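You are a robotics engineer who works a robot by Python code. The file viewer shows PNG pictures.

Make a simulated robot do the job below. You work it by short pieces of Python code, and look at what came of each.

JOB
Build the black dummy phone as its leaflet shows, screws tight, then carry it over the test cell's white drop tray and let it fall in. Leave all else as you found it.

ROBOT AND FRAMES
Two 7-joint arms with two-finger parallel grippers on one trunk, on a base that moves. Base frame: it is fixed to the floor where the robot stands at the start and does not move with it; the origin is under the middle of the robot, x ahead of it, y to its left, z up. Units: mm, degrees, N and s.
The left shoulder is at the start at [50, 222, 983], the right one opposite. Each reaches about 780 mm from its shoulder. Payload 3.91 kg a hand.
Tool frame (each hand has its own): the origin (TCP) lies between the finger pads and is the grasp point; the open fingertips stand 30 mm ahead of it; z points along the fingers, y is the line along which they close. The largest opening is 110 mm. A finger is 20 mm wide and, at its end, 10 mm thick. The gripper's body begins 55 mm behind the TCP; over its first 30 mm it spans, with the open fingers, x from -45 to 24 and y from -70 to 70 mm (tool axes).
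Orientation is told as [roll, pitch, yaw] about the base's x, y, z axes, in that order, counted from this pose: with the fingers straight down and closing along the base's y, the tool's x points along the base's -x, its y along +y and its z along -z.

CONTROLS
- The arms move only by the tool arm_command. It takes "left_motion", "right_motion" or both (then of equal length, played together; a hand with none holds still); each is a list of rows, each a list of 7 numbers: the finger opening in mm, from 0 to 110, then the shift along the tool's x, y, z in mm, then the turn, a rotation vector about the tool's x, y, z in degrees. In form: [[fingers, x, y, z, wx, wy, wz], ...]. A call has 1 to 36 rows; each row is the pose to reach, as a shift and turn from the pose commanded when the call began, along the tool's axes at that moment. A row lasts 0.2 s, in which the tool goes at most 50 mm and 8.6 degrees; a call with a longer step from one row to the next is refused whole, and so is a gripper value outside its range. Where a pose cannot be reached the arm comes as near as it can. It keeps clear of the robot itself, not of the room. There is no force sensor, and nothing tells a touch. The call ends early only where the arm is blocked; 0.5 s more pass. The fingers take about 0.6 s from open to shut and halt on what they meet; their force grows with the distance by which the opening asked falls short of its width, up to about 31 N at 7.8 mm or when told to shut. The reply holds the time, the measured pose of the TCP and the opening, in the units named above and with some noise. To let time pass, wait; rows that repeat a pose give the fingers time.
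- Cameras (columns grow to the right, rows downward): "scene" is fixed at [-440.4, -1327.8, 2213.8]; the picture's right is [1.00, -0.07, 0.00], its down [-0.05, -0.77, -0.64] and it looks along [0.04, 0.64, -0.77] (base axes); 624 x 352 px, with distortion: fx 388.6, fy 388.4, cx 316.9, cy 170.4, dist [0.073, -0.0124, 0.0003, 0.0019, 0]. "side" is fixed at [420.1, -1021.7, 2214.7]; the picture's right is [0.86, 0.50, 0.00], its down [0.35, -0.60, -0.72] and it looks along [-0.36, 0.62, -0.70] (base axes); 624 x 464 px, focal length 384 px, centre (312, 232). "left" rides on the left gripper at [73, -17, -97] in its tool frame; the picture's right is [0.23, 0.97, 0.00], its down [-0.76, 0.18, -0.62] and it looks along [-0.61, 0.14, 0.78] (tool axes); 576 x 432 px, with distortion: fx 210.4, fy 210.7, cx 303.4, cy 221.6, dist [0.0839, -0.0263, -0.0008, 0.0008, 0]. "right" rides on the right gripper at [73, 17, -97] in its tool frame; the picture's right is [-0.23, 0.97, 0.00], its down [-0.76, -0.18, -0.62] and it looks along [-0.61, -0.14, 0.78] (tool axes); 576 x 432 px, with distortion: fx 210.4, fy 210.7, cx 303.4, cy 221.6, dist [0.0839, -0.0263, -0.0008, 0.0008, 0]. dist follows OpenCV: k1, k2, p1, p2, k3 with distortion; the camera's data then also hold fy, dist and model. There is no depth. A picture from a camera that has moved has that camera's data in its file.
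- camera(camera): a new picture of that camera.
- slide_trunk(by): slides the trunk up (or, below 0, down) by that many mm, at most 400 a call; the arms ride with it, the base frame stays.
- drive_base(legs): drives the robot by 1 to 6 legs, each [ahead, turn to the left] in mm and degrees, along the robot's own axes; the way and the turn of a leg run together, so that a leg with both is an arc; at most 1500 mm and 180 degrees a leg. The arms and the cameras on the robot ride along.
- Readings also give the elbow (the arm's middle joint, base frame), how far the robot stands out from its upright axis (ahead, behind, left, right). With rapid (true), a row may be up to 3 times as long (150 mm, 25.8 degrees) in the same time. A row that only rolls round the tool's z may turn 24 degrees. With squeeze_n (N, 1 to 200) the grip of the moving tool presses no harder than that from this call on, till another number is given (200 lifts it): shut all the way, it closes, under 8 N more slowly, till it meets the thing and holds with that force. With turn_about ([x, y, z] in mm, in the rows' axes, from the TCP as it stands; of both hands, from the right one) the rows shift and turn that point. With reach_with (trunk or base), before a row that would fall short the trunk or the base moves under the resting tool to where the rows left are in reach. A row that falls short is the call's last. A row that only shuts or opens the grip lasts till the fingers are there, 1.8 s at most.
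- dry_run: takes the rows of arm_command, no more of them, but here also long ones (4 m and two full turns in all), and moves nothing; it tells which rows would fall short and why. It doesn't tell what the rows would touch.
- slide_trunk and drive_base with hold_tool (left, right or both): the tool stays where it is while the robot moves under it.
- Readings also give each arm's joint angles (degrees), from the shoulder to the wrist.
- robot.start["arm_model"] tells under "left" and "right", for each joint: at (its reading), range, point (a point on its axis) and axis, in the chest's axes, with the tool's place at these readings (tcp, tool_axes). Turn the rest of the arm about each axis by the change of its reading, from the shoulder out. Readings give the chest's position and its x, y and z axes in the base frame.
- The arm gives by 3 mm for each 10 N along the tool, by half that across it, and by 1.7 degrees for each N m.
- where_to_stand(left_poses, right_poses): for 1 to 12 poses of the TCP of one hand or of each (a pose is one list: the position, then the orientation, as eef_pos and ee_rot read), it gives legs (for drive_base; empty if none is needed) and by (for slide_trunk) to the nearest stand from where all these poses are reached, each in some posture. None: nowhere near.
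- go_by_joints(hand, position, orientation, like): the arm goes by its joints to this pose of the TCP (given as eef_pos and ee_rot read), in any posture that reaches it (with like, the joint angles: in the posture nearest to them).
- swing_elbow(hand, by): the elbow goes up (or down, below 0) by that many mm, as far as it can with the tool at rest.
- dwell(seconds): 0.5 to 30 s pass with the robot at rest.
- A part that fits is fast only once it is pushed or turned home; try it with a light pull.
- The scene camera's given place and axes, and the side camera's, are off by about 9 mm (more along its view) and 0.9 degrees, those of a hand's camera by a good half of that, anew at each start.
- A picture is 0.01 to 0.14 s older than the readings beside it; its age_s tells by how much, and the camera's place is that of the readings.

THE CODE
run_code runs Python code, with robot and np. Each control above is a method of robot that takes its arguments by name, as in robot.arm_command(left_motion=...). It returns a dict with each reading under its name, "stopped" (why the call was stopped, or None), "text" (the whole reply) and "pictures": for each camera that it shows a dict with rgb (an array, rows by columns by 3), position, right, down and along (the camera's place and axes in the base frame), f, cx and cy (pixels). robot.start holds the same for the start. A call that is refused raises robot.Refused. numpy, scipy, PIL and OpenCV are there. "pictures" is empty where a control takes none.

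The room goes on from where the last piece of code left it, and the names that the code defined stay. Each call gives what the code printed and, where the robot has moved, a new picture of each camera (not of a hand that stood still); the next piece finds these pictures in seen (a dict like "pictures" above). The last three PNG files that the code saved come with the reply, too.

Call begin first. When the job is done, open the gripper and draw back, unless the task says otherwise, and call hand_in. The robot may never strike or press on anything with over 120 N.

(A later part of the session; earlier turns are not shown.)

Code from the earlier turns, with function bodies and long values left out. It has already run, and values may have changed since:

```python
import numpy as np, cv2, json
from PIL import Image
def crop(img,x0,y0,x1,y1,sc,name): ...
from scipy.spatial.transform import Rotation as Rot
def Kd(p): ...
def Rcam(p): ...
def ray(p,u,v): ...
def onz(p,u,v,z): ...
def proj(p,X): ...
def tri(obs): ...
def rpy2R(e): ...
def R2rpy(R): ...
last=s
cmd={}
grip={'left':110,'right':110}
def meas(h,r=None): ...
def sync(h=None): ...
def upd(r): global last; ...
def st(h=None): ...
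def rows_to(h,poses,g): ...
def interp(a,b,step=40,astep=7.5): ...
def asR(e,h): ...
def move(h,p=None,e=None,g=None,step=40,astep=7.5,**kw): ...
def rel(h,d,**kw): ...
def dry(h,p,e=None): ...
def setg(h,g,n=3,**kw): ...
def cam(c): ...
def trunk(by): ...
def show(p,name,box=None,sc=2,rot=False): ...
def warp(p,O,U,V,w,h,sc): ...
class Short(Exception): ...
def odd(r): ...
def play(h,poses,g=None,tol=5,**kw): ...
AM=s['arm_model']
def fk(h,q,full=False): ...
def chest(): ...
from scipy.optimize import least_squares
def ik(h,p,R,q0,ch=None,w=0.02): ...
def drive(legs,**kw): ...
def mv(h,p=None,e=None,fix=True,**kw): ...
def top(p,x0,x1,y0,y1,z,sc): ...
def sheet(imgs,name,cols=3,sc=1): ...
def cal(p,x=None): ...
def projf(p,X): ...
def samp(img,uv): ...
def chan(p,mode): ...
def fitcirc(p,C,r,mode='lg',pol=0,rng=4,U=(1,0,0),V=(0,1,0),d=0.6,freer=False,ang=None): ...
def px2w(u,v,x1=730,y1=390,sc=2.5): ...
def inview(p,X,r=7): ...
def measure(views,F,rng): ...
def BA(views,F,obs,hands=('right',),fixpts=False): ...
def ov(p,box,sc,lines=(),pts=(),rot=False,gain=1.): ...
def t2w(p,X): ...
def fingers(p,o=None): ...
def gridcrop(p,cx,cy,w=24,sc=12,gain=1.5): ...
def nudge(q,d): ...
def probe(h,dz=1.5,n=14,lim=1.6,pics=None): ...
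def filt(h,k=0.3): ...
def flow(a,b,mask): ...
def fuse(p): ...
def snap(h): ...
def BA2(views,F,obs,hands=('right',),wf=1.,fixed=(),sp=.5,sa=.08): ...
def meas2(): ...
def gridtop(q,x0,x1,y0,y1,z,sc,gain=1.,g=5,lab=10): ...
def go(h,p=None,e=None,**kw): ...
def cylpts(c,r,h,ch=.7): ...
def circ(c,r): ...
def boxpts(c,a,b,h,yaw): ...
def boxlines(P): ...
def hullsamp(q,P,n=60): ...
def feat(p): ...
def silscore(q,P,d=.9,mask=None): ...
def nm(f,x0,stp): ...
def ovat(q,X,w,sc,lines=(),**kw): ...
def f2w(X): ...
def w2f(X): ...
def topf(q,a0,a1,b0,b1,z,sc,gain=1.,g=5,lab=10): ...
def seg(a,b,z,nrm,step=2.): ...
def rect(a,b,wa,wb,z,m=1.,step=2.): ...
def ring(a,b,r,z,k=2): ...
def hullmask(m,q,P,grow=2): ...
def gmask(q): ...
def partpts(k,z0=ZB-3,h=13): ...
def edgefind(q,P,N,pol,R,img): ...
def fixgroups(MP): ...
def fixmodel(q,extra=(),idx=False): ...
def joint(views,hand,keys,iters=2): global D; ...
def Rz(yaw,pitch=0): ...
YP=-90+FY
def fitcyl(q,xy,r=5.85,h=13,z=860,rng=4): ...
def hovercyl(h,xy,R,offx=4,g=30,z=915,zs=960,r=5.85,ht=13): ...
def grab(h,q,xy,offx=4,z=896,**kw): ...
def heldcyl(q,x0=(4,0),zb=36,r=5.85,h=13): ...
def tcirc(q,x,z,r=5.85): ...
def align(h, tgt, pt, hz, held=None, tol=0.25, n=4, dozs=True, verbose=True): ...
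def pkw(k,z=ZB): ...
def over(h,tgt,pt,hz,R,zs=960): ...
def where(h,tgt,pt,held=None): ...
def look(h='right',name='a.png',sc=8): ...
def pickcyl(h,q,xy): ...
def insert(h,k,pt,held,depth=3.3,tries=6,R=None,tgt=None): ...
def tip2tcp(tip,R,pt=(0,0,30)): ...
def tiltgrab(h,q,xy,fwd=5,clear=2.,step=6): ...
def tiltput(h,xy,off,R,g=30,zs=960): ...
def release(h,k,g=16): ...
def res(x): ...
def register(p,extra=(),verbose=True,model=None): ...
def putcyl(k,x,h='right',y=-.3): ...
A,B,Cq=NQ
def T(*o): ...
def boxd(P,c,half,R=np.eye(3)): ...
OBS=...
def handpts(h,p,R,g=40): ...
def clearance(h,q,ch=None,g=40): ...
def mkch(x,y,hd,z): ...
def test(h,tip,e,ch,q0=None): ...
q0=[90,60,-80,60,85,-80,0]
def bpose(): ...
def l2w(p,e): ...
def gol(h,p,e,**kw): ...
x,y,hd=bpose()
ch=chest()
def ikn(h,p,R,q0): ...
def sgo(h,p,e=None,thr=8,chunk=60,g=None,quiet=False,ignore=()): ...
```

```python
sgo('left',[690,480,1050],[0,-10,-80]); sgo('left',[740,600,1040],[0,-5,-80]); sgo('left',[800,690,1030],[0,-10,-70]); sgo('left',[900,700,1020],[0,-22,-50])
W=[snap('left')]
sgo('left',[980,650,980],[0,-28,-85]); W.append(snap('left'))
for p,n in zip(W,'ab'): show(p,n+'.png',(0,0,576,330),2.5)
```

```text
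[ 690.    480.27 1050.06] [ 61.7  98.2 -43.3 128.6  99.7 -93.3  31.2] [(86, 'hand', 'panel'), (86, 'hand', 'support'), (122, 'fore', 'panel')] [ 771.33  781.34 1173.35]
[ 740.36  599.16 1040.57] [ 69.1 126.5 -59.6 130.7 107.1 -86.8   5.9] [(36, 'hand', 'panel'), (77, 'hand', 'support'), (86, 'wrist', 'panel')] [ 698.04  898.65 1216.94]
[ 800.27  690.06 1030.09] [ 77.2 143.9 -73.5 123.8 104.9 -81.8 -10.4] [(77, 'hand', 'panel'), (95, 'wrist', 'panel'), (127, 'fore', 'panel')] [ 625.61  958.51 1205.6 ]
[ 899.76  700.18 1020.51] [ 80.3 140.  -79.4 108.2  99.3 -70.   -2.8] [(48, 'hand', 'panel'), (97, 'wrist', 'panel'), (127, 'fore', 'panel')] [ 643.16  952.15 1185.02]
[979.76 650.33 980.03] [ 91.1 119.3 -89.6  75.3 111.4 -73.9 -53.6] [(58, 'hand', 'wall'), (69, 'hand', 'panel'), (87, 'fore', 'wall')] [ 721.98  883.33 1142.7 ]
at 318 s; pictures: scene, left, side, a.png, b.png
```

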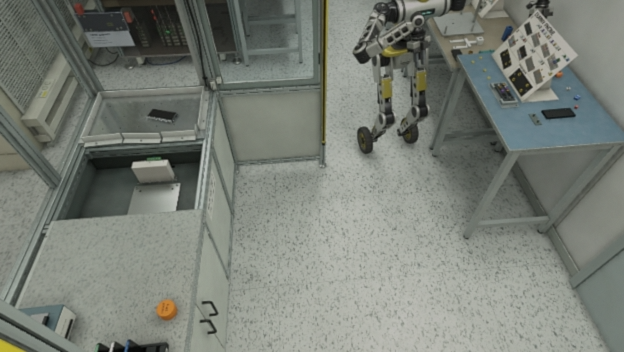

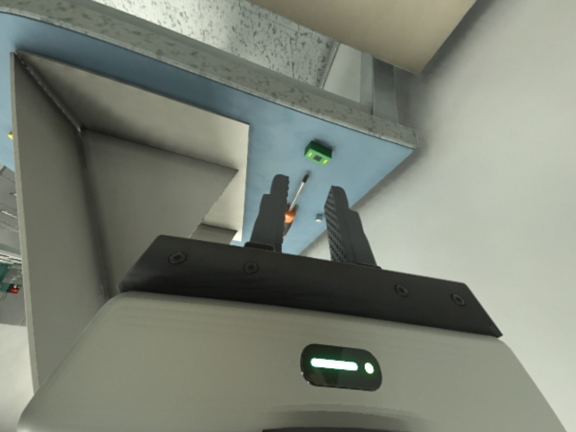

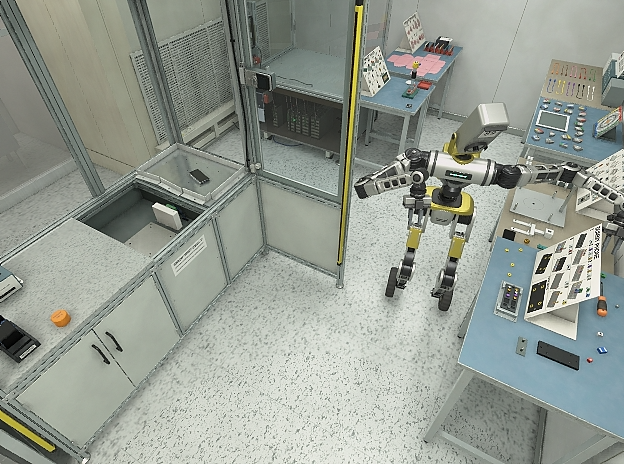

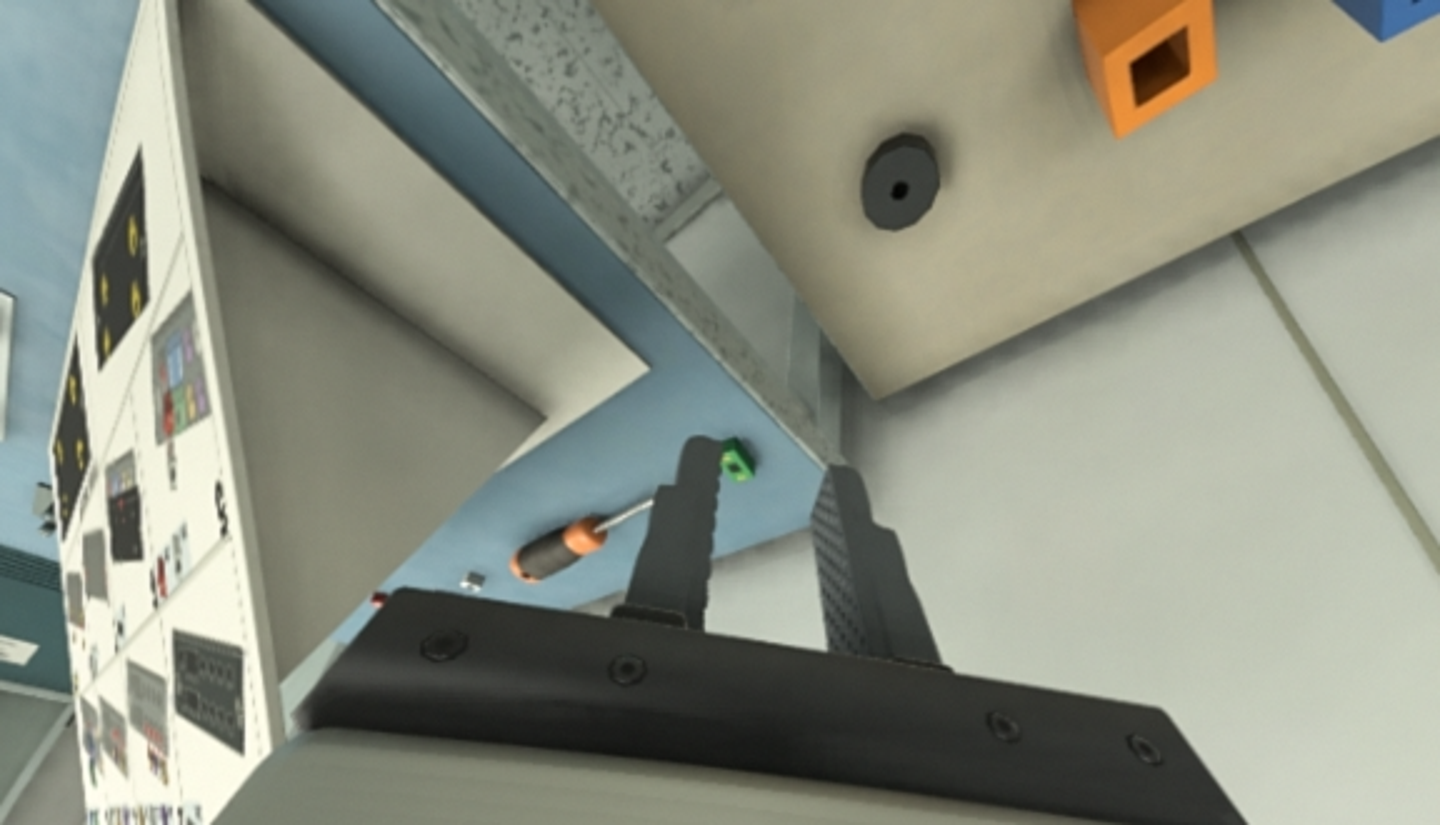

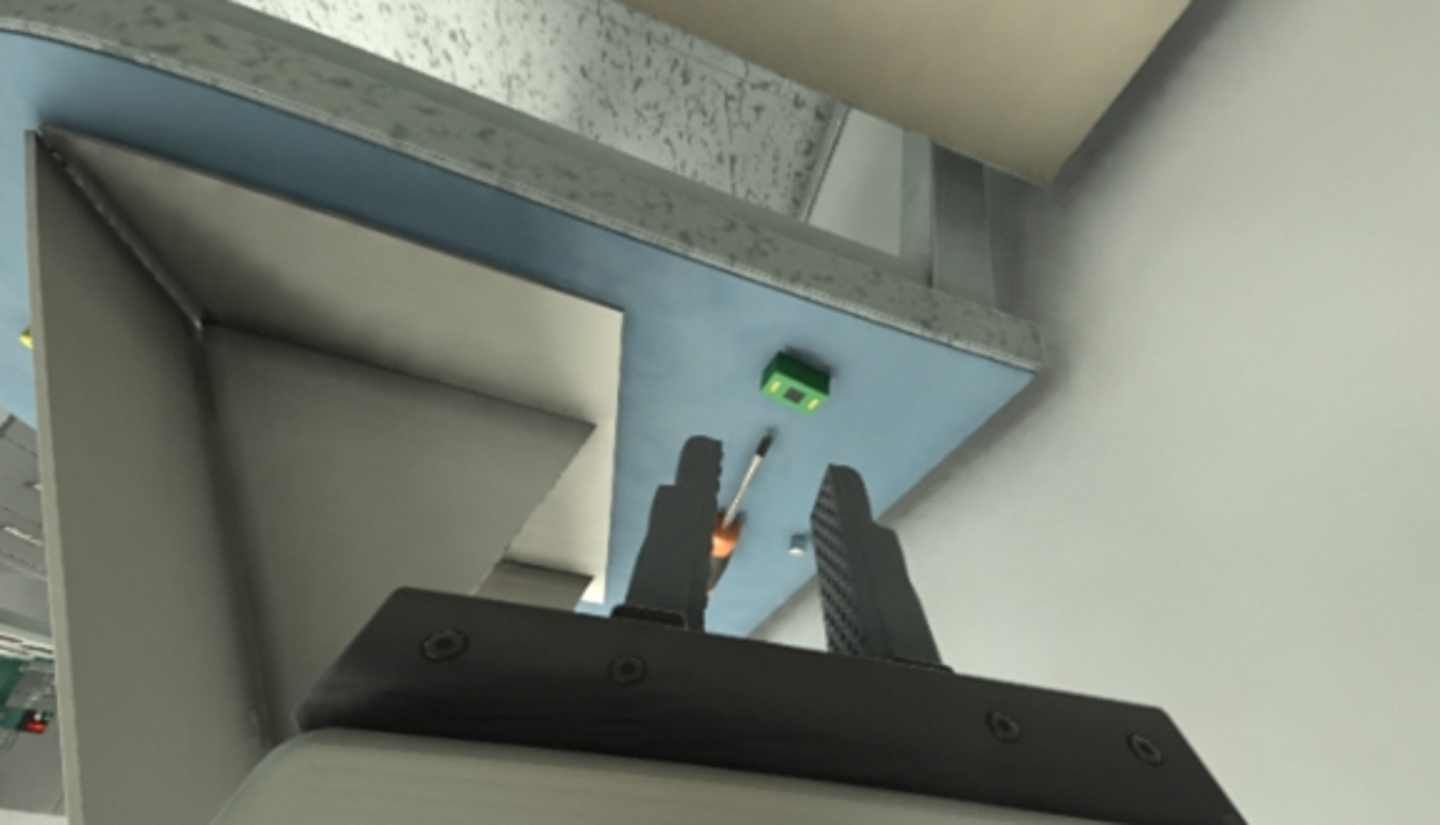

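```python
WQ=[cal(p) for p in W]
L=[(WQ[0],1240/2.5,236/2.5),(WQ[0],1400/2.5,505/2.5),(A,711/2.5,499/2.5),(B,831/2.5,386/2.5),(B,812/2.5,648/2.5),(Cq,426.5,99),(Cq,441,227)]
M=[];b=[]
for q,u,v in L:
    o,r=ray(q,u,v); n=np.array([-r[1],r[0]])/np.hypot(*r[:2]); M.append(n); b.append(n@o[:2])
X=np.linalg.lstsq(np.array(M),np.array(b),rcond=None)[0]; print('seam',X,np.array(M)@X-b)
print('table corner',onz(WQ[1],1038/2.5,373/2.5,860),'gusset',onz(WQ[1],595/2.5,426/2.5,862),onz(WQ[1],592/2.5,576/2.5,862))
def fitbox(q,xy,yaw,a,b,h=13,z=860,rng=5,yr=(-10,-5,0,5,10),free=False):
    m=gmask(q); f=lambda x:-silscore(q,boxpts([x[0],x[1],z],*((a,b,h) if not free else x[3:6]),x[2]),mask=m)
    gs=np.arange(-rng,rng+.01,1.25); ex=[a,b,h] if free else []
    bs=min((f([xy[0]+i,xy[1]+j,yaw+k]+ex),xy[0]+i,xy[1]+j,yaw+k) for i in gs for j in gs for k in yr)
    return nm(f,list(bs[1:])+ex,np.array([.5,.5,2]+[.5]*len(ex)))
x,f=fitbox(WQ[1],(1003,583),0,28,16,yr=range(-30,31,10)); print(x,f)
Rg=Rz(-90+x[2],-22)
sgo('left',tip2tcp([x[0],x[1]+6,900],Rg),Rg,g=50)
q=cal(snap('left')); xg,f=fitbox(q,x[:2],x[2],28,16); print(xg,f,fitbox(q,xg[:2],xg[2],28,16,rng=0,yr=[0],free=True))
Image.fromarray(ovat(q,[*xg[:2],866],45,9,boxlines(boxpts([*xg[:2],860],28,16,13,xg[2])))).save('a.png')
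```

```text
seam [1122.49  860.93] [-0.04  1.19  0.67 -1.22 -1.19 -0.47  1.07]
table corner [1097.34  623.97  860.  ] gusset [911.2  502.57 862.  ] [911.75 243.96 862.  ]
[1000.51  584.27   -9.96] -5.580322914892238
[1002.38  601.54  927.69] [  91.4  103.  -100.2   57.9  115.2  -74.3  -71.5] [(26, 'hand', 'wall'), (44, 'fore', 'wall'), (51, 'wrist', 'wall')] [ 762.81  809.98 1140.45]
[1000.47  584.2   -10.62] -5.438880854148124 (array([1000.51,  584.36,  -11.27,   27.35,   15.24,   12.72]), np.float64(-5.599865913092669))
at 320 s; pictures: scene, left, side, a.png
```

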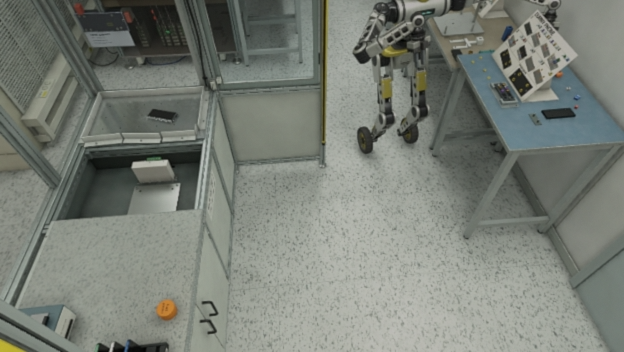

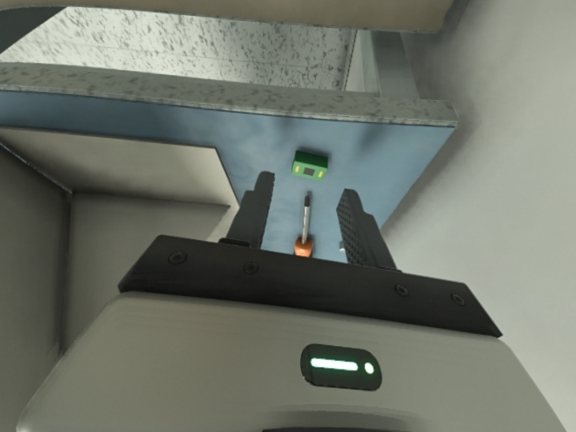

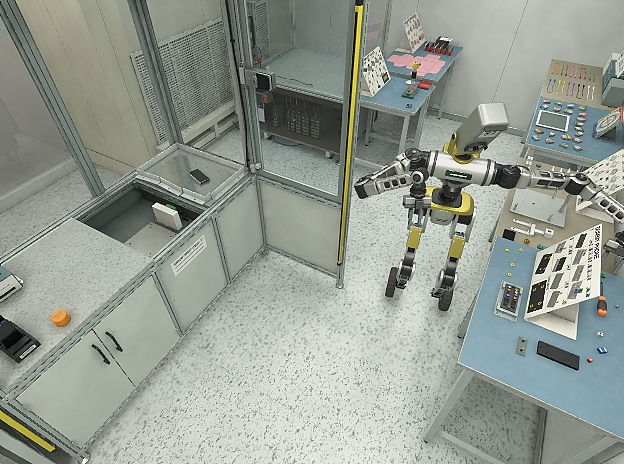

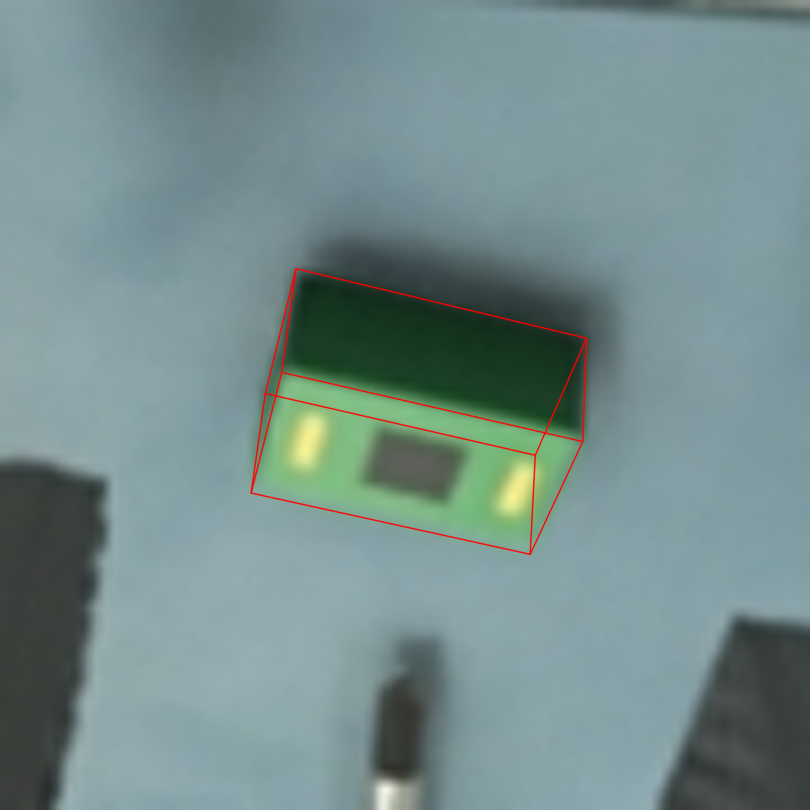

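```python
OBS['wall']=(np.array([1620,0,1000.]),np.array([500,3000,1500.]),np.eye(3))
del OBS['support']
OBS['gus1']=(np.array([865,502,950.]),np.array([47,4,90.]),np.eye(3)); OBS['gus2']=(np.array([865,246,950.]),np.array([47,4,90.]),np.eye(3))
offg=tiltgrab('left',q,xg[:2],fwd=2)
rel('left',[0,10,40],step=15); show(snap('left'),'a.png',(220,110,400,260),5)
sgo('left',[980,650,980],[0,-25,-88]); sgo('left',[900,700,1020],[0,-22,-65]); sgo('left',[800,690,1030],[0,-10,-70]); sgo('left',[740,600,1020],[0,-5,-80]); sgo('left',[660,470,1000],[0,-12,-90])
Rs_=Rz(-90,-22); offs_=Rot.from_euler('z',-x[2],degrees=True).apply(offg)
sgo('left',np.r_[590,410,900]+offs_,Rs_)
tiltput('left',(590,410),offs_,Rs_,g=50,zs=930)
q=cal(snap('left')); GR,f=fitbox(q,(590,410),0,27.5,15.5); print(GR)
```

```text
opening 26.8
[980.51 649.88 979.79] [ 90.6 117.  -88.4  72.7 109.7 -77.7 -56. ] [(66, 'hand', 'wall'), (70, 'hand', 'panel'), (89, 'fore', 'wall')] [ 729.02  874.08 1143.25]
[ 900.54  699.94 1019.58] [ 83.9 138.2 -79.9 103.4 103.7 -74.2 -21.6] [(61, 'hand', 'panel'), (103, 'wrist', 'panel'), (134, 'fore', 'panel')] [ 650.72  949.65 1169.6 ]
[ 799.49  690.3  1029.88] [ 78.4 144.  -73.3 123.7 105.  -82.7 -10.1] [(79, 'hand', 'panel'), (97, 'wrist', 'panel'), (129, 'fore', 'panel')] [ 624.91  960.86 1198.97]
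[ 740.33  599.88 1020.33] [ 70.3 126.8 -64.7 131.8 104.5 -83.9   5.6] [(25, 'hand', 'panel'), (76, 'wrist', 'panel'), (78, 'hand', 'gus1')] [ 697.07  902.15 1210.52]
[ 659.61  469.85 1000.36] [ 64.   96.1 -55.  134.2  92.8 -83.9  27.5] [(87, 'hand', 'gus1'), (87, 'hand', 'panel'), (115, 'fore', 'panel')] [ 774.65  773.25 1160.38]
[590.15 418.28 933.05] [ 55.   80.8 -62.2 139.4  65.2 -74.6  47.8] [(68, 'hand', 'table'), (77, 'upper', 'panel'), (78, 'fore', 'panel')] [ 781.88  705.9  1113.65]
[590.23 410.77   0.15]
at 341 s; pictures: scene, left, side, a.png
```

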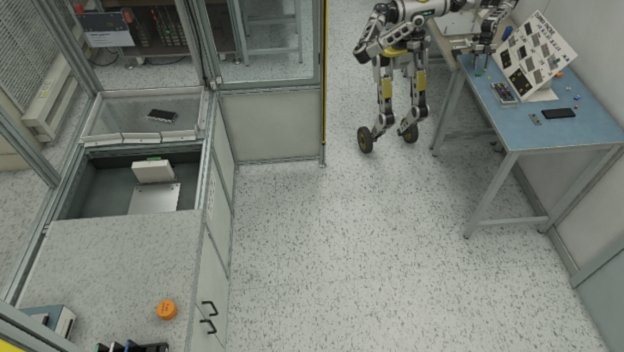

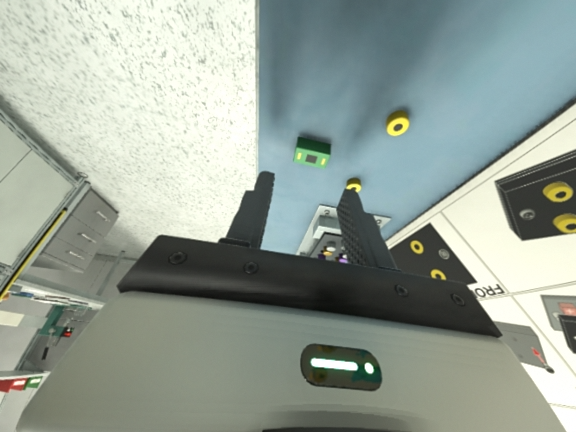

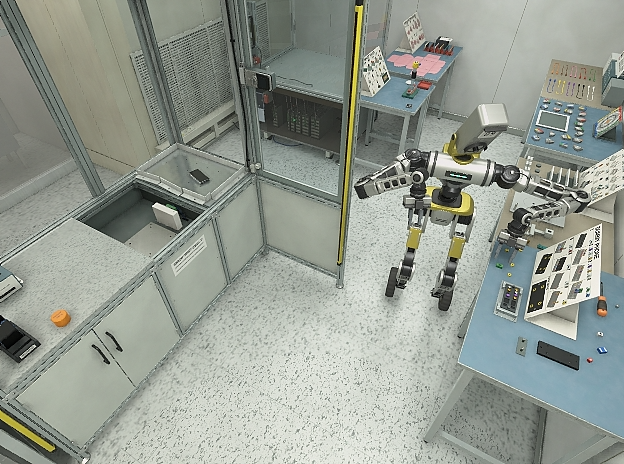

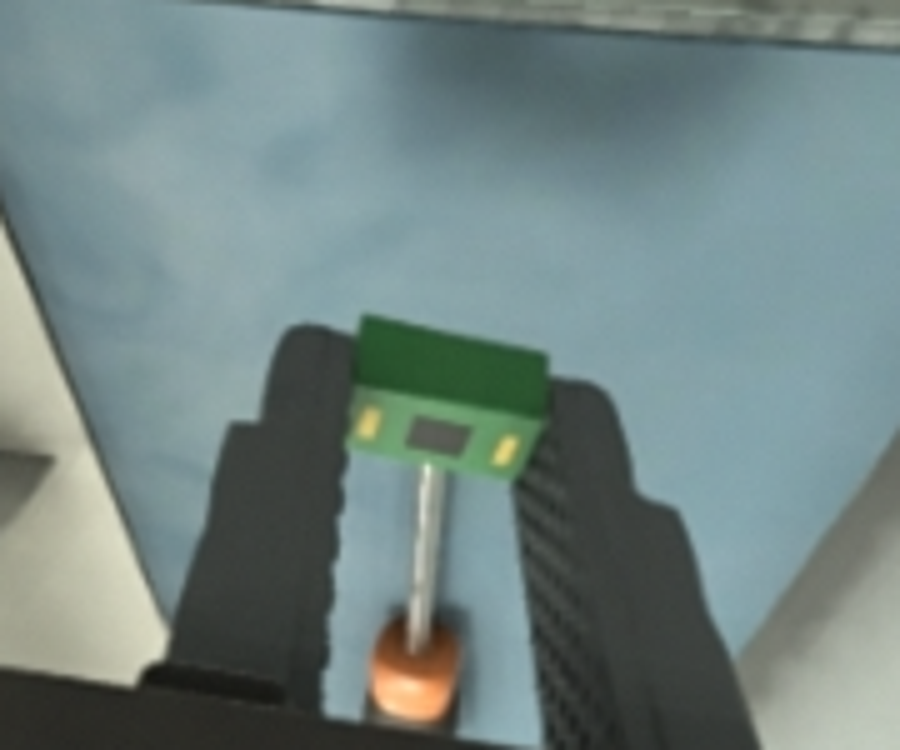

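```python
OBS['sd']=(np.array([1003,388,876.]),np.array([17,56,17.]),np.eye(3))
def swivel(h,p,R,q0,ch,ez):
    c,Rc=ch; pl=Rc.T@(p-c); Rl=Rc.T@R; rg=np.array(AM[h]['range'])
    def f(q):
        pp,RR,P,_=fk(h,q,True); return np.r_[pp-pl,Rot.from_matrix(RR@Rl.T).as_rotvec(degrees=True)*3,.05*(P[3,2]+c[2]-ez)]
    o=least_squares(f,np.clip(q0,rg[:,0]+1,rg[:,1]-1),bounds=(rg[:,0]+.5,rg[:,1]-.5)); return o.x,np.linalg.norm(o.fun[:6])
ch=chest(); out=[]
for bx,by,hd in((256,706,-78),(270,740,-78),(275,720,-65),(300,800,-85)):
 for z in(1100,1150):
  for yaw in(-60,-70,-80):
    for pit in(40,50,58):
        c_=mkch(bx,by,hd,z); R=Rz(yaw+180,pit); qq,er=swivel('left',tip2tcp([1061,424,868],R),R,np.array([91,90,-95,55,110,-50,130.]),c_,(z+1030)/2)
        if er<1: cl,el=clearance('left',qq,c_,30); out.append((cl[0][0],cl[1][0],bx,by,hd,z,yaw,pit,cl,np.round(qq),np.round(el)))
out.sort(key=lambda o:-o[0]-.2*o[1])
for o in out[:8]: print(o[2:])
print()
for o in [o for o in out if o[2]==256][:6]: print(o[2:])
```

```text
(270, 740, -78, 1100, -60, 40, [(1, 'hand', 'sd'), (15, 'hand', 'wall'), (23, 'fore', 'panel')], array([ 34.,  82., -37.,  58.,  94., -45., 167.]), array([ 793.,  756., 1065.]))
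(270, 740, -78, 1150, -60, 40, [(1, 'hand', 'sd'), (15, 'fore', 'panel'), (15, 'hand', 'wall')], array([ 28.,  77., -33.,  54.,  94., -41., 163.]), array([ 790.,  747., 1090.]))
(275, 720, -65, 1100, -60, 40, [(1, 'hand', 'sd'), (15, 'hand', 'wall'), (23, 'fore', 'panel')], array([ 74.,  66., -77.,  52.,  94., -45., 167.]), array([ 794.,  756., 1065.]))
(275, 720, -65, 1150, -60, 40, [(1, 'hand', 'sd'), (14, 'fore', 'panel'), (15, 'hand', 'wall')], array([ 65.,  62., -71.,  47.,  95., -41., 163.]), array([ 789.,  746., 1090.]))
(300, 800, -85, 1100, -60, 50, [(0, 'hand', 'sd'), (19, 'hand', 'gus1'), (19, 'hand', 'table')], array([  7.,  97., -38.,  70., 116., -14., 171.]), array([ 822.,  783., 1128.]))
(300, 800, -85, 1150, -60, 40, [(1, 'hand', 'sd'), (14, 'hand', 'wall'), (22, 'fore', 'panel')], array([ 70.,  86., -94.,  59., 108., -29., 171.]), array([ 824.,  760., 1136.]))
(300, 800, -85, 1150, -60, 50, [(0, 'hand', 'sd'), (19, 'hand', 'gus1'), (19, 'hand', 'table')], array([-20.,  88.,  -8.,  66., 108., -14., 171.]), array([ 823.,  781., 1133.]))
(256, 706, -78, 1100, -70, 40, [(3, 'hand', 'sd'), (4, 'hand', 'wall'), (17, 'fore', 'panel')], array([ 31.,  82., -32.,  47., 110., -51., 140.]), array([ 779.,  724., 1065.]))

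(256, 706, -78, 1100, -70, 40, [(3, 'hand', 'sd'), (4, 'hand', 'wall'), (17, 'fore', 'panel')], array([ 31.,  82., -32.,  47., 110., -51., 140.]), array([ 779.,  724., 1065.]))
(256, 706, -78, 1150, -70, 40, [(3, 'hand', 'sd'), (4, 'hand', 'wall'), (8, 'fore', 'panel')], array([ 28.,  77., -31.,  42., 112., -48., 134.]), array([ 776.,  713., 1090.]))
(256, 706, -78, 1100, -70, 50, [(2, 'hand', 'sd'), (8, 'hand', 'wall'), (20, 'hand', 'table')], array([-11.,  84.,   2.,  53., 127., -39., 130.]), array([ 776.,  751., 1065.]))
(256, 706, -78, 1150, -70, 50, [(2, 'hand', 'sd'), (8, 'hand', 'wall'), (20, 'hand', 'table')], array([  7.,  79., -19.,  48., 133., -36., 122.]), array([ 774.,  738., 1090.]))
(256, 706, -78, 1100, -60, 40, [(1, 'hand', 'sd'), (12, 'fore', 'panel'), (15, 'hand', 'wall')], array([  9.,  83., -11.,  57.,  98., -46., 161.]), array([ 778.,  740., 1065.]))
(256, 706, -78, 1150, -70, 58, [(1, 'hand', 'sd'), (12, 'hand', 'wall'), (15, 'hand', 'table')], array([ -2.,  80., -18.,  49., 159., -30., 101.]), array([ 773.,  747., 1090.]))
at 341 s; pictures: none, as the robot has not moved
```

```python
def rollz(R,a): return R@Rot.from_euler('z',a,degrees=True).as_matrix()
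sgo('left',[660,470,1000],[0,-12,-90],g=24,quiet=1); sgo('left',[735,600,1030],[0,-5,-80],quiet=1); sgo('left',[800,690,1030],[0,-10,-70],quiet=1); sgo('left',[900,700,1020],[0,-22,-65],quiet=1); sgo('left',[985,670,1010],[0,-28,-85])
R_=cmd['left'][1]
for a in(-90,-175): sgo('left',cmd['left'][0],rollz(R_,a))
r=upd(robot.slide_trunk(by=-45,hold_tool='left')); sync(); st('left'); print(last['chest position'])
Rv=Rz(113,46)
sgo('left',[1010,570,975],Rv); sgo('left',tip2tcp([1045,465,925],Rv),Rv)
q=cal(snap('left')); xy,f=fitcyl(q,(1060,427)); print(xy,f)
Image.fromarray(ovat(q,np.r_[xy,866],30,12,[circ([*xy,860],5.85),circ([*xy,873],5.85)])).save('a.png')
show(cam('side'),'b.png',(524,130,624,340),5)
```

```text
[ 985.21  670.12 1010.18] [ 89.6 119.9 -82.6  71.9 111.1 -80.3 -55.3] [(61, 'hand', 'wall'), (79, 'hand', 'panel'), (90, 'fore', 'wall')] [ 720.56  886.53 1144.1 ]
[ 985.3   669.75 1010.13] [ 78.2 120.5 -80.9  71.7 119.6 -75.   32. ] [(78, 'hand', 'panel'), (85, 'hand', 'wall'), (89, 'fore', 'wall')] [ 719.38  885.45 1171.07]
[ 985.75  670.49 1010.45] [ 67.1 121.6 -79.8  71.8 128.8 -69.8 113.5] [(65, 'hand', 'wall'), (92, 'fore', 'wall'), (95, 'wrist', 'wall')] [ 715.14  881.86 1199.21]
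left pos [ 986.8  671.5 1010.2] rot [-2.9 27.9 89.5] open 23.9 cmd [ 986.8  671.5 1010.2] J [ 64.  122.2 -71.6  70.  127.8 -75.7 115.7] elb [ 714.8  881.  1168.1]
[257.5, 706.1, 1100.7]
[1009.28  569.79  974.67] [ 68.7 117.9 -82.   81.  130.3 -41.4 139.3] [(53, 'hand', 'wall'), (60, 'hand', 'panel'), (61, 'hand', 'gus1')] [ 728.8   868.44 1147.67]
[1036.52  485.27  945.89] [ 64.1 101.6 -77.1  68.4 124.8 -39.3 143.8] [(26, 'hand', 'wall'), (35, 'hand', 'gus1'), (37, 'fore', 'panel')] [ 767.38  797.09 1122.65]
[1061.53  427.25] -4.855479725879538
at 369 s; pictures: scene, right, left, side, a.png, b.png
```

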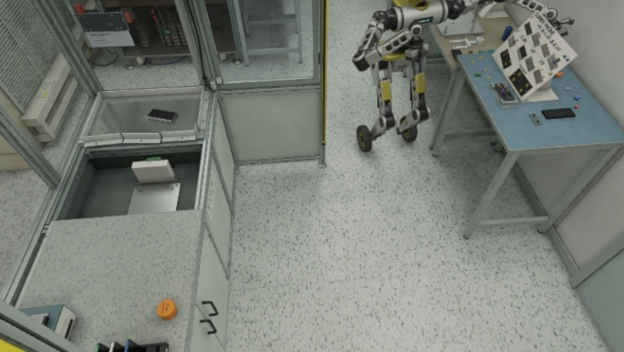

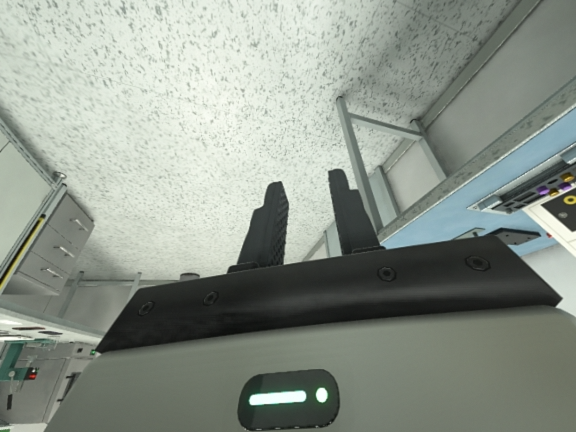

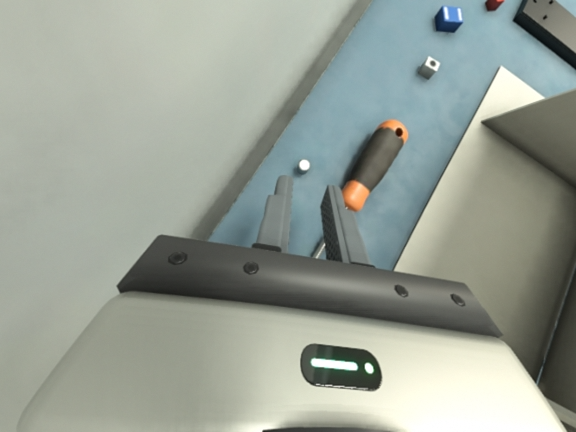

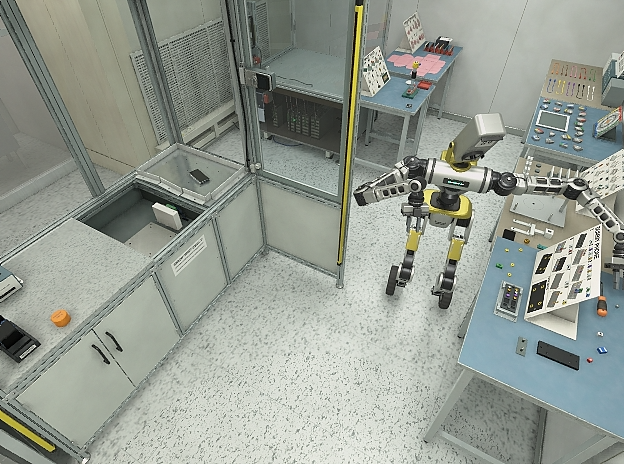

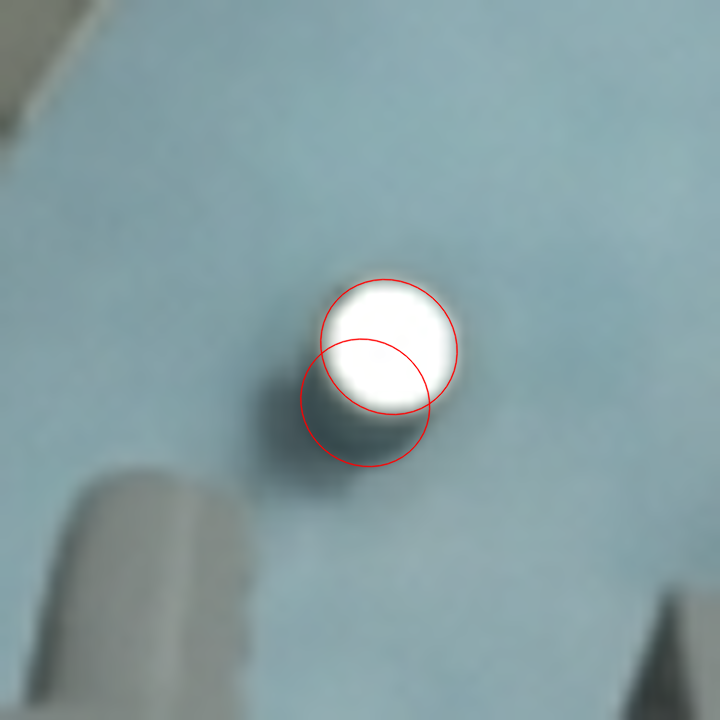

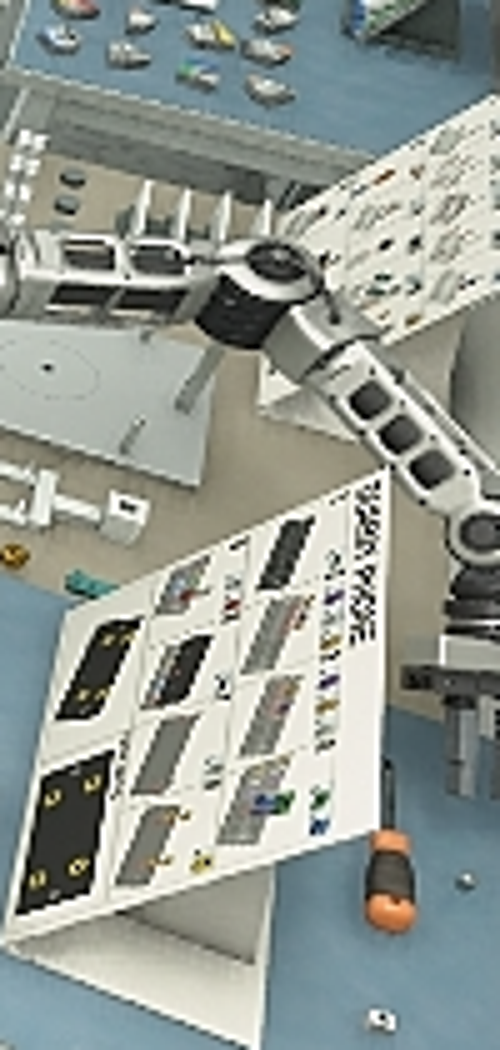

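```python
SDQ=q
Image.fromarray(gridtop(q,940,1100,130,560,876,3.5,1.2,10,20)).save('b.png')
ig=(('hand','sd'),)
sgo('left',tip2tcp([1060,430,892],Rv),Rv,ignore=ig)
q=cal(snap('left')); xy,f=fitcyl(q,xy); print(xy,f)
qq,er=ikn('left',tip2tcp([xy[0]+1.5,xy[1]-3.7,869],Rv),Rv,np.array(last['left_joint angles'])); print(qq,er,clearance('left',qq,g=24))
Image.fromarray(ovat(q,np.r_[xy,866],80,5,[circ([*xy,860],5.85),circ([*xy,873],5.85)])).save('a.png')
```

```text
[1051.52  449.67  912.77] [ 63.4  92.  -77.9  57.7 126.6 -38.2 140.1] [(10, 'hand', 'wall'), (14, 'hand', 'sd'), (26, 'fore', 'panel')] [ 779.15  753.91 1100.54]
[1061.29  423.97] -4.753032191154583
[ 61.5   88.8  -79.37  54.33 130.9  -36.   136.62] 0.008299887964583367 ([(6, 'hand', 'sd'), (8, 'hand', 'wall'), (22, 'fore', 'panel')], array([ 781.14,  739.58, 1091.79]))
at 370 s; pictures: scene, left, side, b.png, a.png
```

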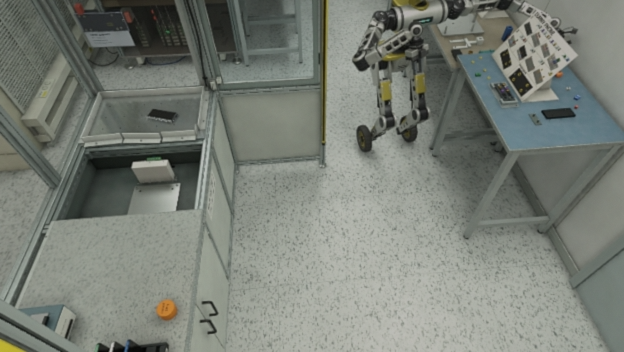

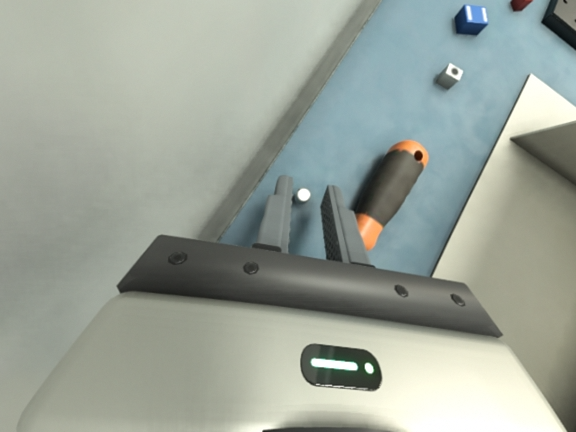

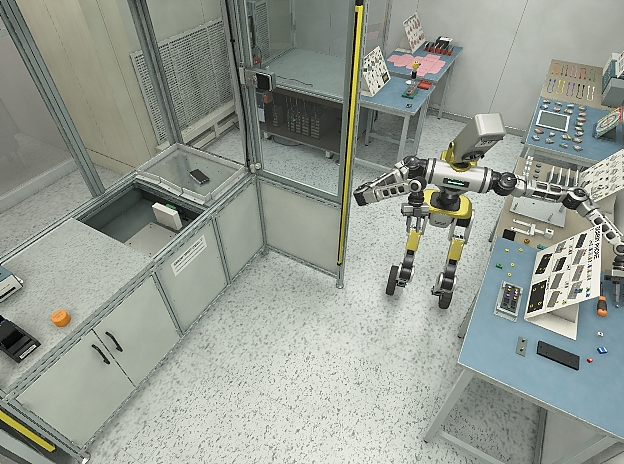

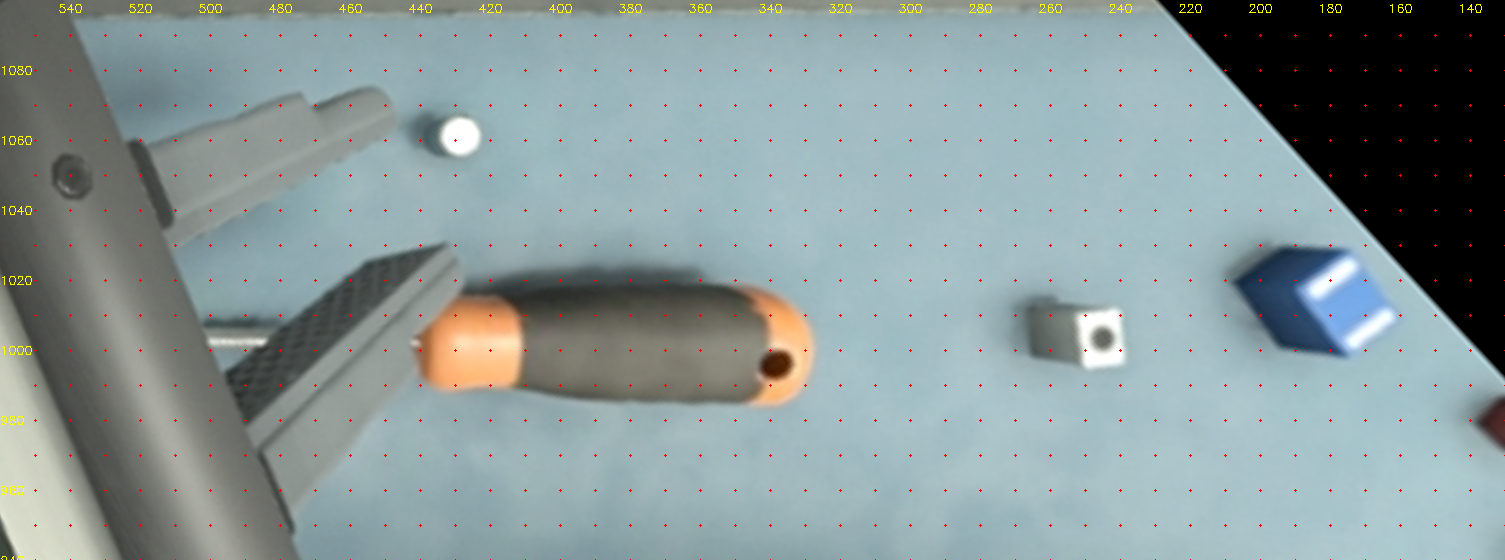

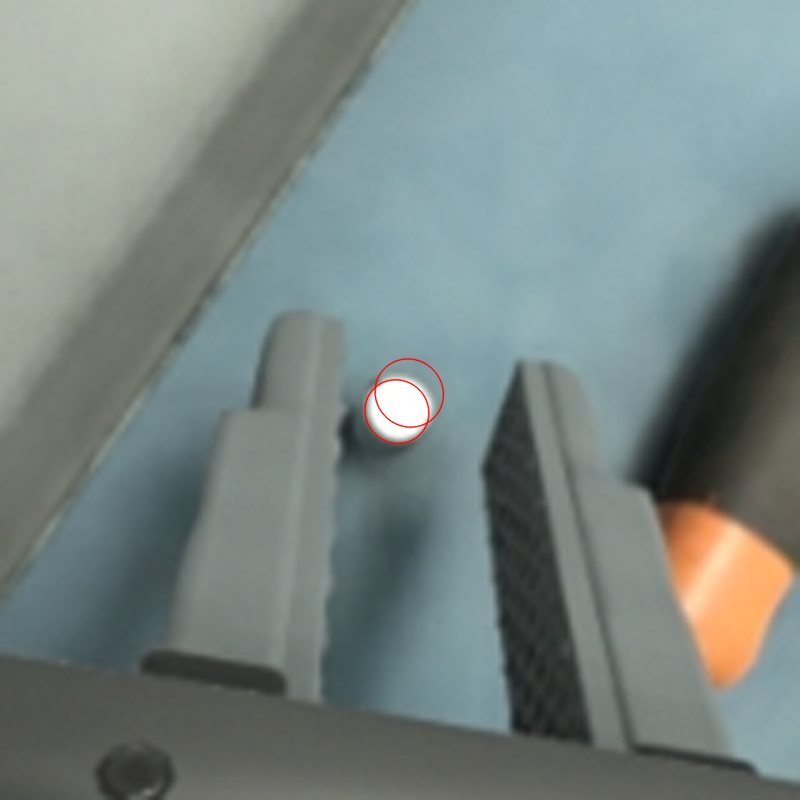

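```python
c,_,_=fitcirc(q,[1061.5,427.3,873],5.6,'g',1,3); print(c); xy=c[:2]
offs=tiltgrab('left',q,xy,fwd=3.5)
rel('left',[0,0,25],step=10); show(snap('left'),'a.png',(220,110,400,260),5)
sgo('left',tip2tcp([1045,465,925],Rv),Rv,thr=3,ignore=ig); sgo('left',[1010,570,975],Rv); sgo('left',[985,670,1010],Rv)
```

```text
[1061.3  427.2  873. ]
opening 10.4
[1036.58  484.61  946.37] [ 62.7 101.3 -75.7  67.7 125.1 -39.7 143.9] [(24, 'hand', 'wall'), (36, 'hand', 'gus1'), (37, 'fore', 'panel')] [ 768.18  794.93 1123.2 ]
[1010.3   570.03  974.94] [ 68.1 117.7 -81.3  80.6 129.8 -41.8 139.6] [(53, 'hand', 'wall'), (60, 'hand', 'panel'), (62, 'hand', 'gus1')] [ 728.41  868.11 1147.79]
[ 984.94  669.58 1010.21] [ 73.4 132.8 -82.3  85.2 134.2 -51.3 131.4] [(78, 'hand', 'wall'), (89, 'hand', 'panel'), (121, 'wrist', 'wall')] [ 674.38  926.42 1156.16]
at 377 s; pictures: scene, left, side, a.png
```

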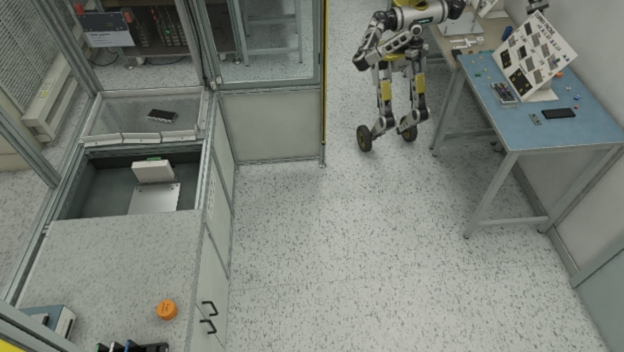

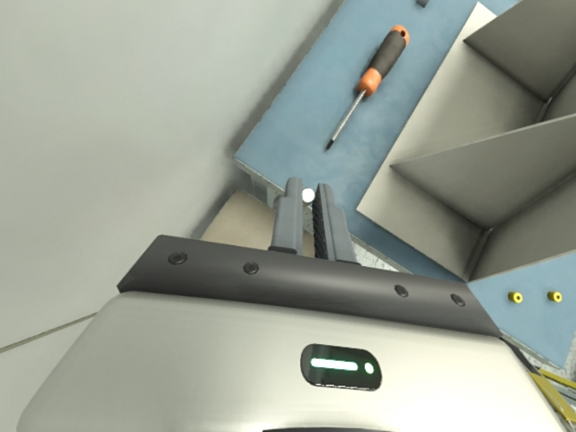

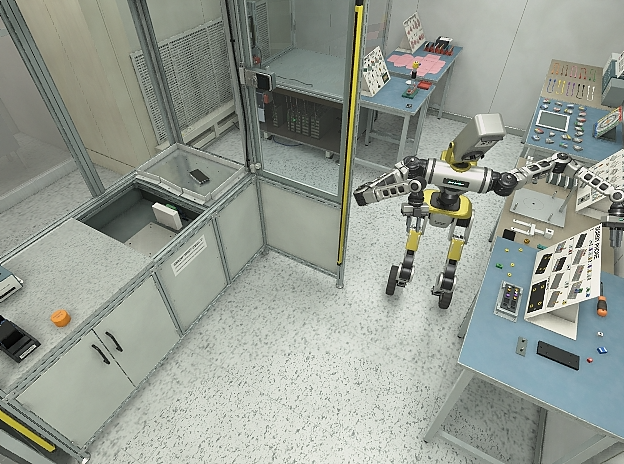

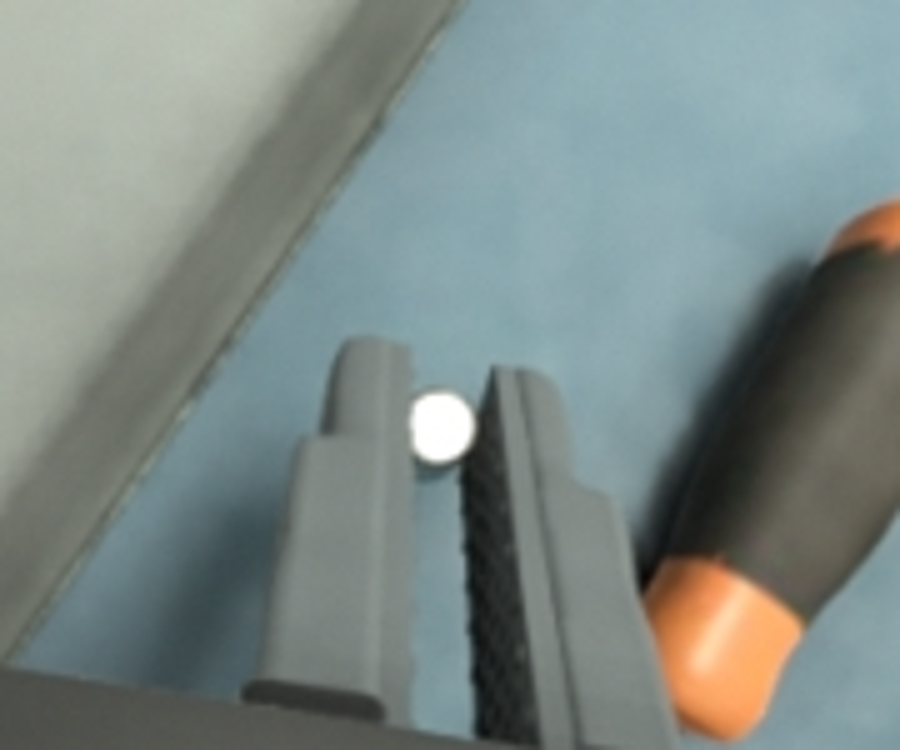

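```python
upd(robot.slide_trunk(by=50,hold_tool='left')); sync()
sgo('left',[985,680,1010],Rz(95,28),quiet=1); R_=cmd['left'][1]
for a in(90,175): sgo('left',cmd['left'][0],rollz(R_,a),quiet=1)
sgo('left',[900,700,1020],[0,-22,-65],quiet=1); sgo('left',[800,690,1030],[0,-10,-70],quiet=1); sgo('left',[735,600,1040],[0,-5,-80],quiet=1); sgo('left',[680,470,1050],[0,-10,-85])
P,R=l2w([400,170,1075],[0,-20,-30]); sgo('left',P,R)
trunk(85); st(); print(last['stands out'])
```

```text
[ 679.85  469.88 1049.94] [ 65.5  93.9 -46.4 128.3  98.3 -95.2  29.1] [(91, 'hand', 'gus1'), (96, 'hand', 'panel'), (114, 'fore', 'panel')] [ 776.27  764.   1162.41]
[ 506.55  354.12 1075.06] [  76.6   50.2  -51.   124.3   85.6 -103.4   38.4] [(51, 'upper', 'panel'), (58, 'upper', 'gus1'), (59, 'fore', 'panel')] [ 739.05  552.38 1114.07]
left pos [ 507.6  353.5 1159.8] rot [   0.1  -19.8 -108.5] open 10.4 cmd [ 507.6  353.5 1159.8] J [  77.7   50.6  -52.   124.1   86.2 -102.8   38.3] elb [ 739.8  551.7 1202.6]
right pos [ 189.5  282.6 1168.4] rot [  0.  -19.9 -58.6] open 30.1 cmd [ 189.5  282.6 1168.4] J [  74.8   40.4  -46.6  122.9 -100.2  113.1 -128.1] elb [ -81.5  347.6 1186.3]
[428.0, 293.0, 512.0, 475.0]
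at 408 s; pictures: scene, right, left, side
```

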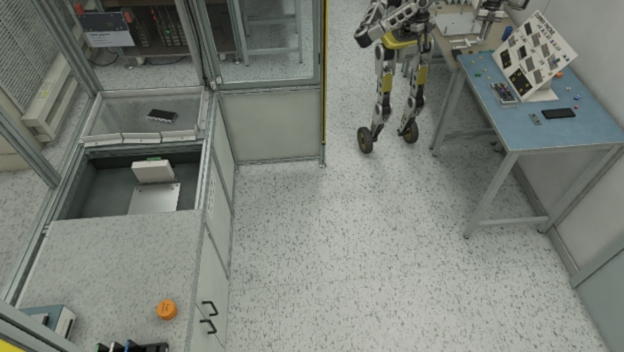

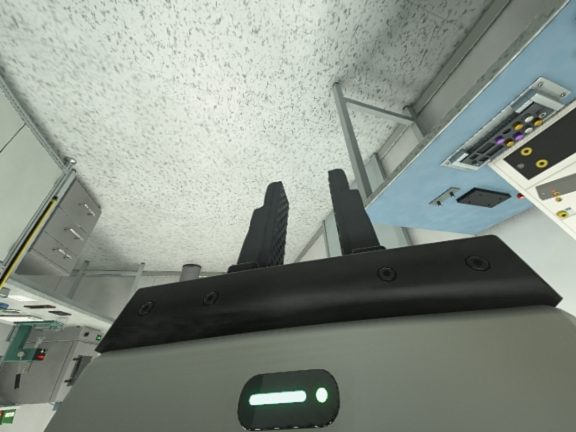

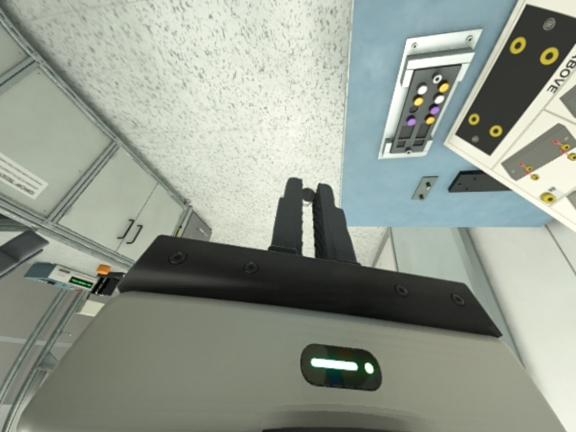

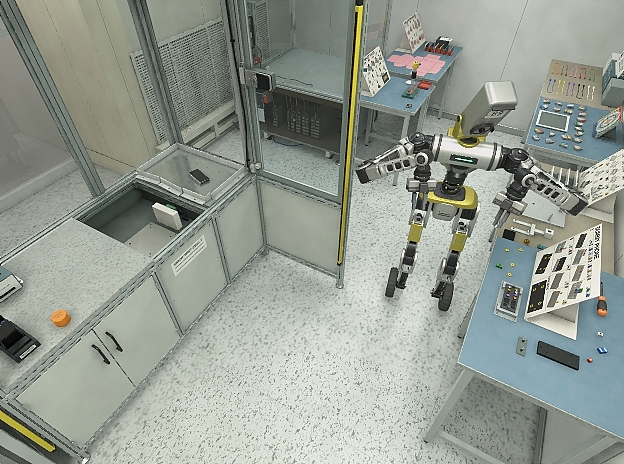

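```python
drive([[0,-89-bpose()[2]],[520,0]]); drive([[0,-bpose()[2]]]); trunk(-50)
Rp_=Rz(90,46); offp=Rot.from_euler('z',90-113,degrees=True).apply(offs)
sgo('left',[630,400,1020],[0,0,30]); sgo('left',[600,380,980],Rp_)
tiltput('left',(585,345),offp,Rp_,g=30,zs=930); st('left')
q,xy=hovercyl('left',(585,345),Rz(YP))
c,_,_=fitcirc(q,[585,345,873],5.6,'g',1,3); print(c)
Image.fromarray(ovat(q,np.r_[xy,866],30,12,[circ([*xy,860],5.85),circ([*xy,873],5.85),(circ(c,5.7),(0,255,0))])).save('b.png')
```

```text
None [] [260.0, 187.3, -89.7] [263.9, 186.5, 1233.3]
None [] [264.9, 187.2, -0.6] [262.1, 185.2, 1231.9]
[ 630.54  399.94 1020.21] [  71.4   55.9  -64.1  122.5   86.7 -104.1   94.4] [(122, 'hand', 'panel'), (160, 'hand', 'table'), (161, 'hand', 'gus2')] [ 491.44  642.99 1140.64]
[599.7  379.49 979.7 ] [ 44.3  78.6 -56.8 123.1 115.8 -56.4 119.2] [(110, 'hand', 'panel'), (113, 'hand', 'table'), (147, 'hand', 'gus1')] [ 377.19  696.   1144.12]
left pos [585.2 363.7 930.9] rot [ 0.3 46.2 90.1] open 30.2 cmd [584.85 362.96 929.75] J [ 40.4  76.2 -63.1 123.3 109.7 -49.  117.6] elb [ 381.   689.8 1130.8]
cyl [584.32 344.46] -4.55 tcp [586.77 341.27 913.8 ]
[584.25 344.34 873.  ]
at 440 s; pictures: scene, right, left, side, b.png
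```

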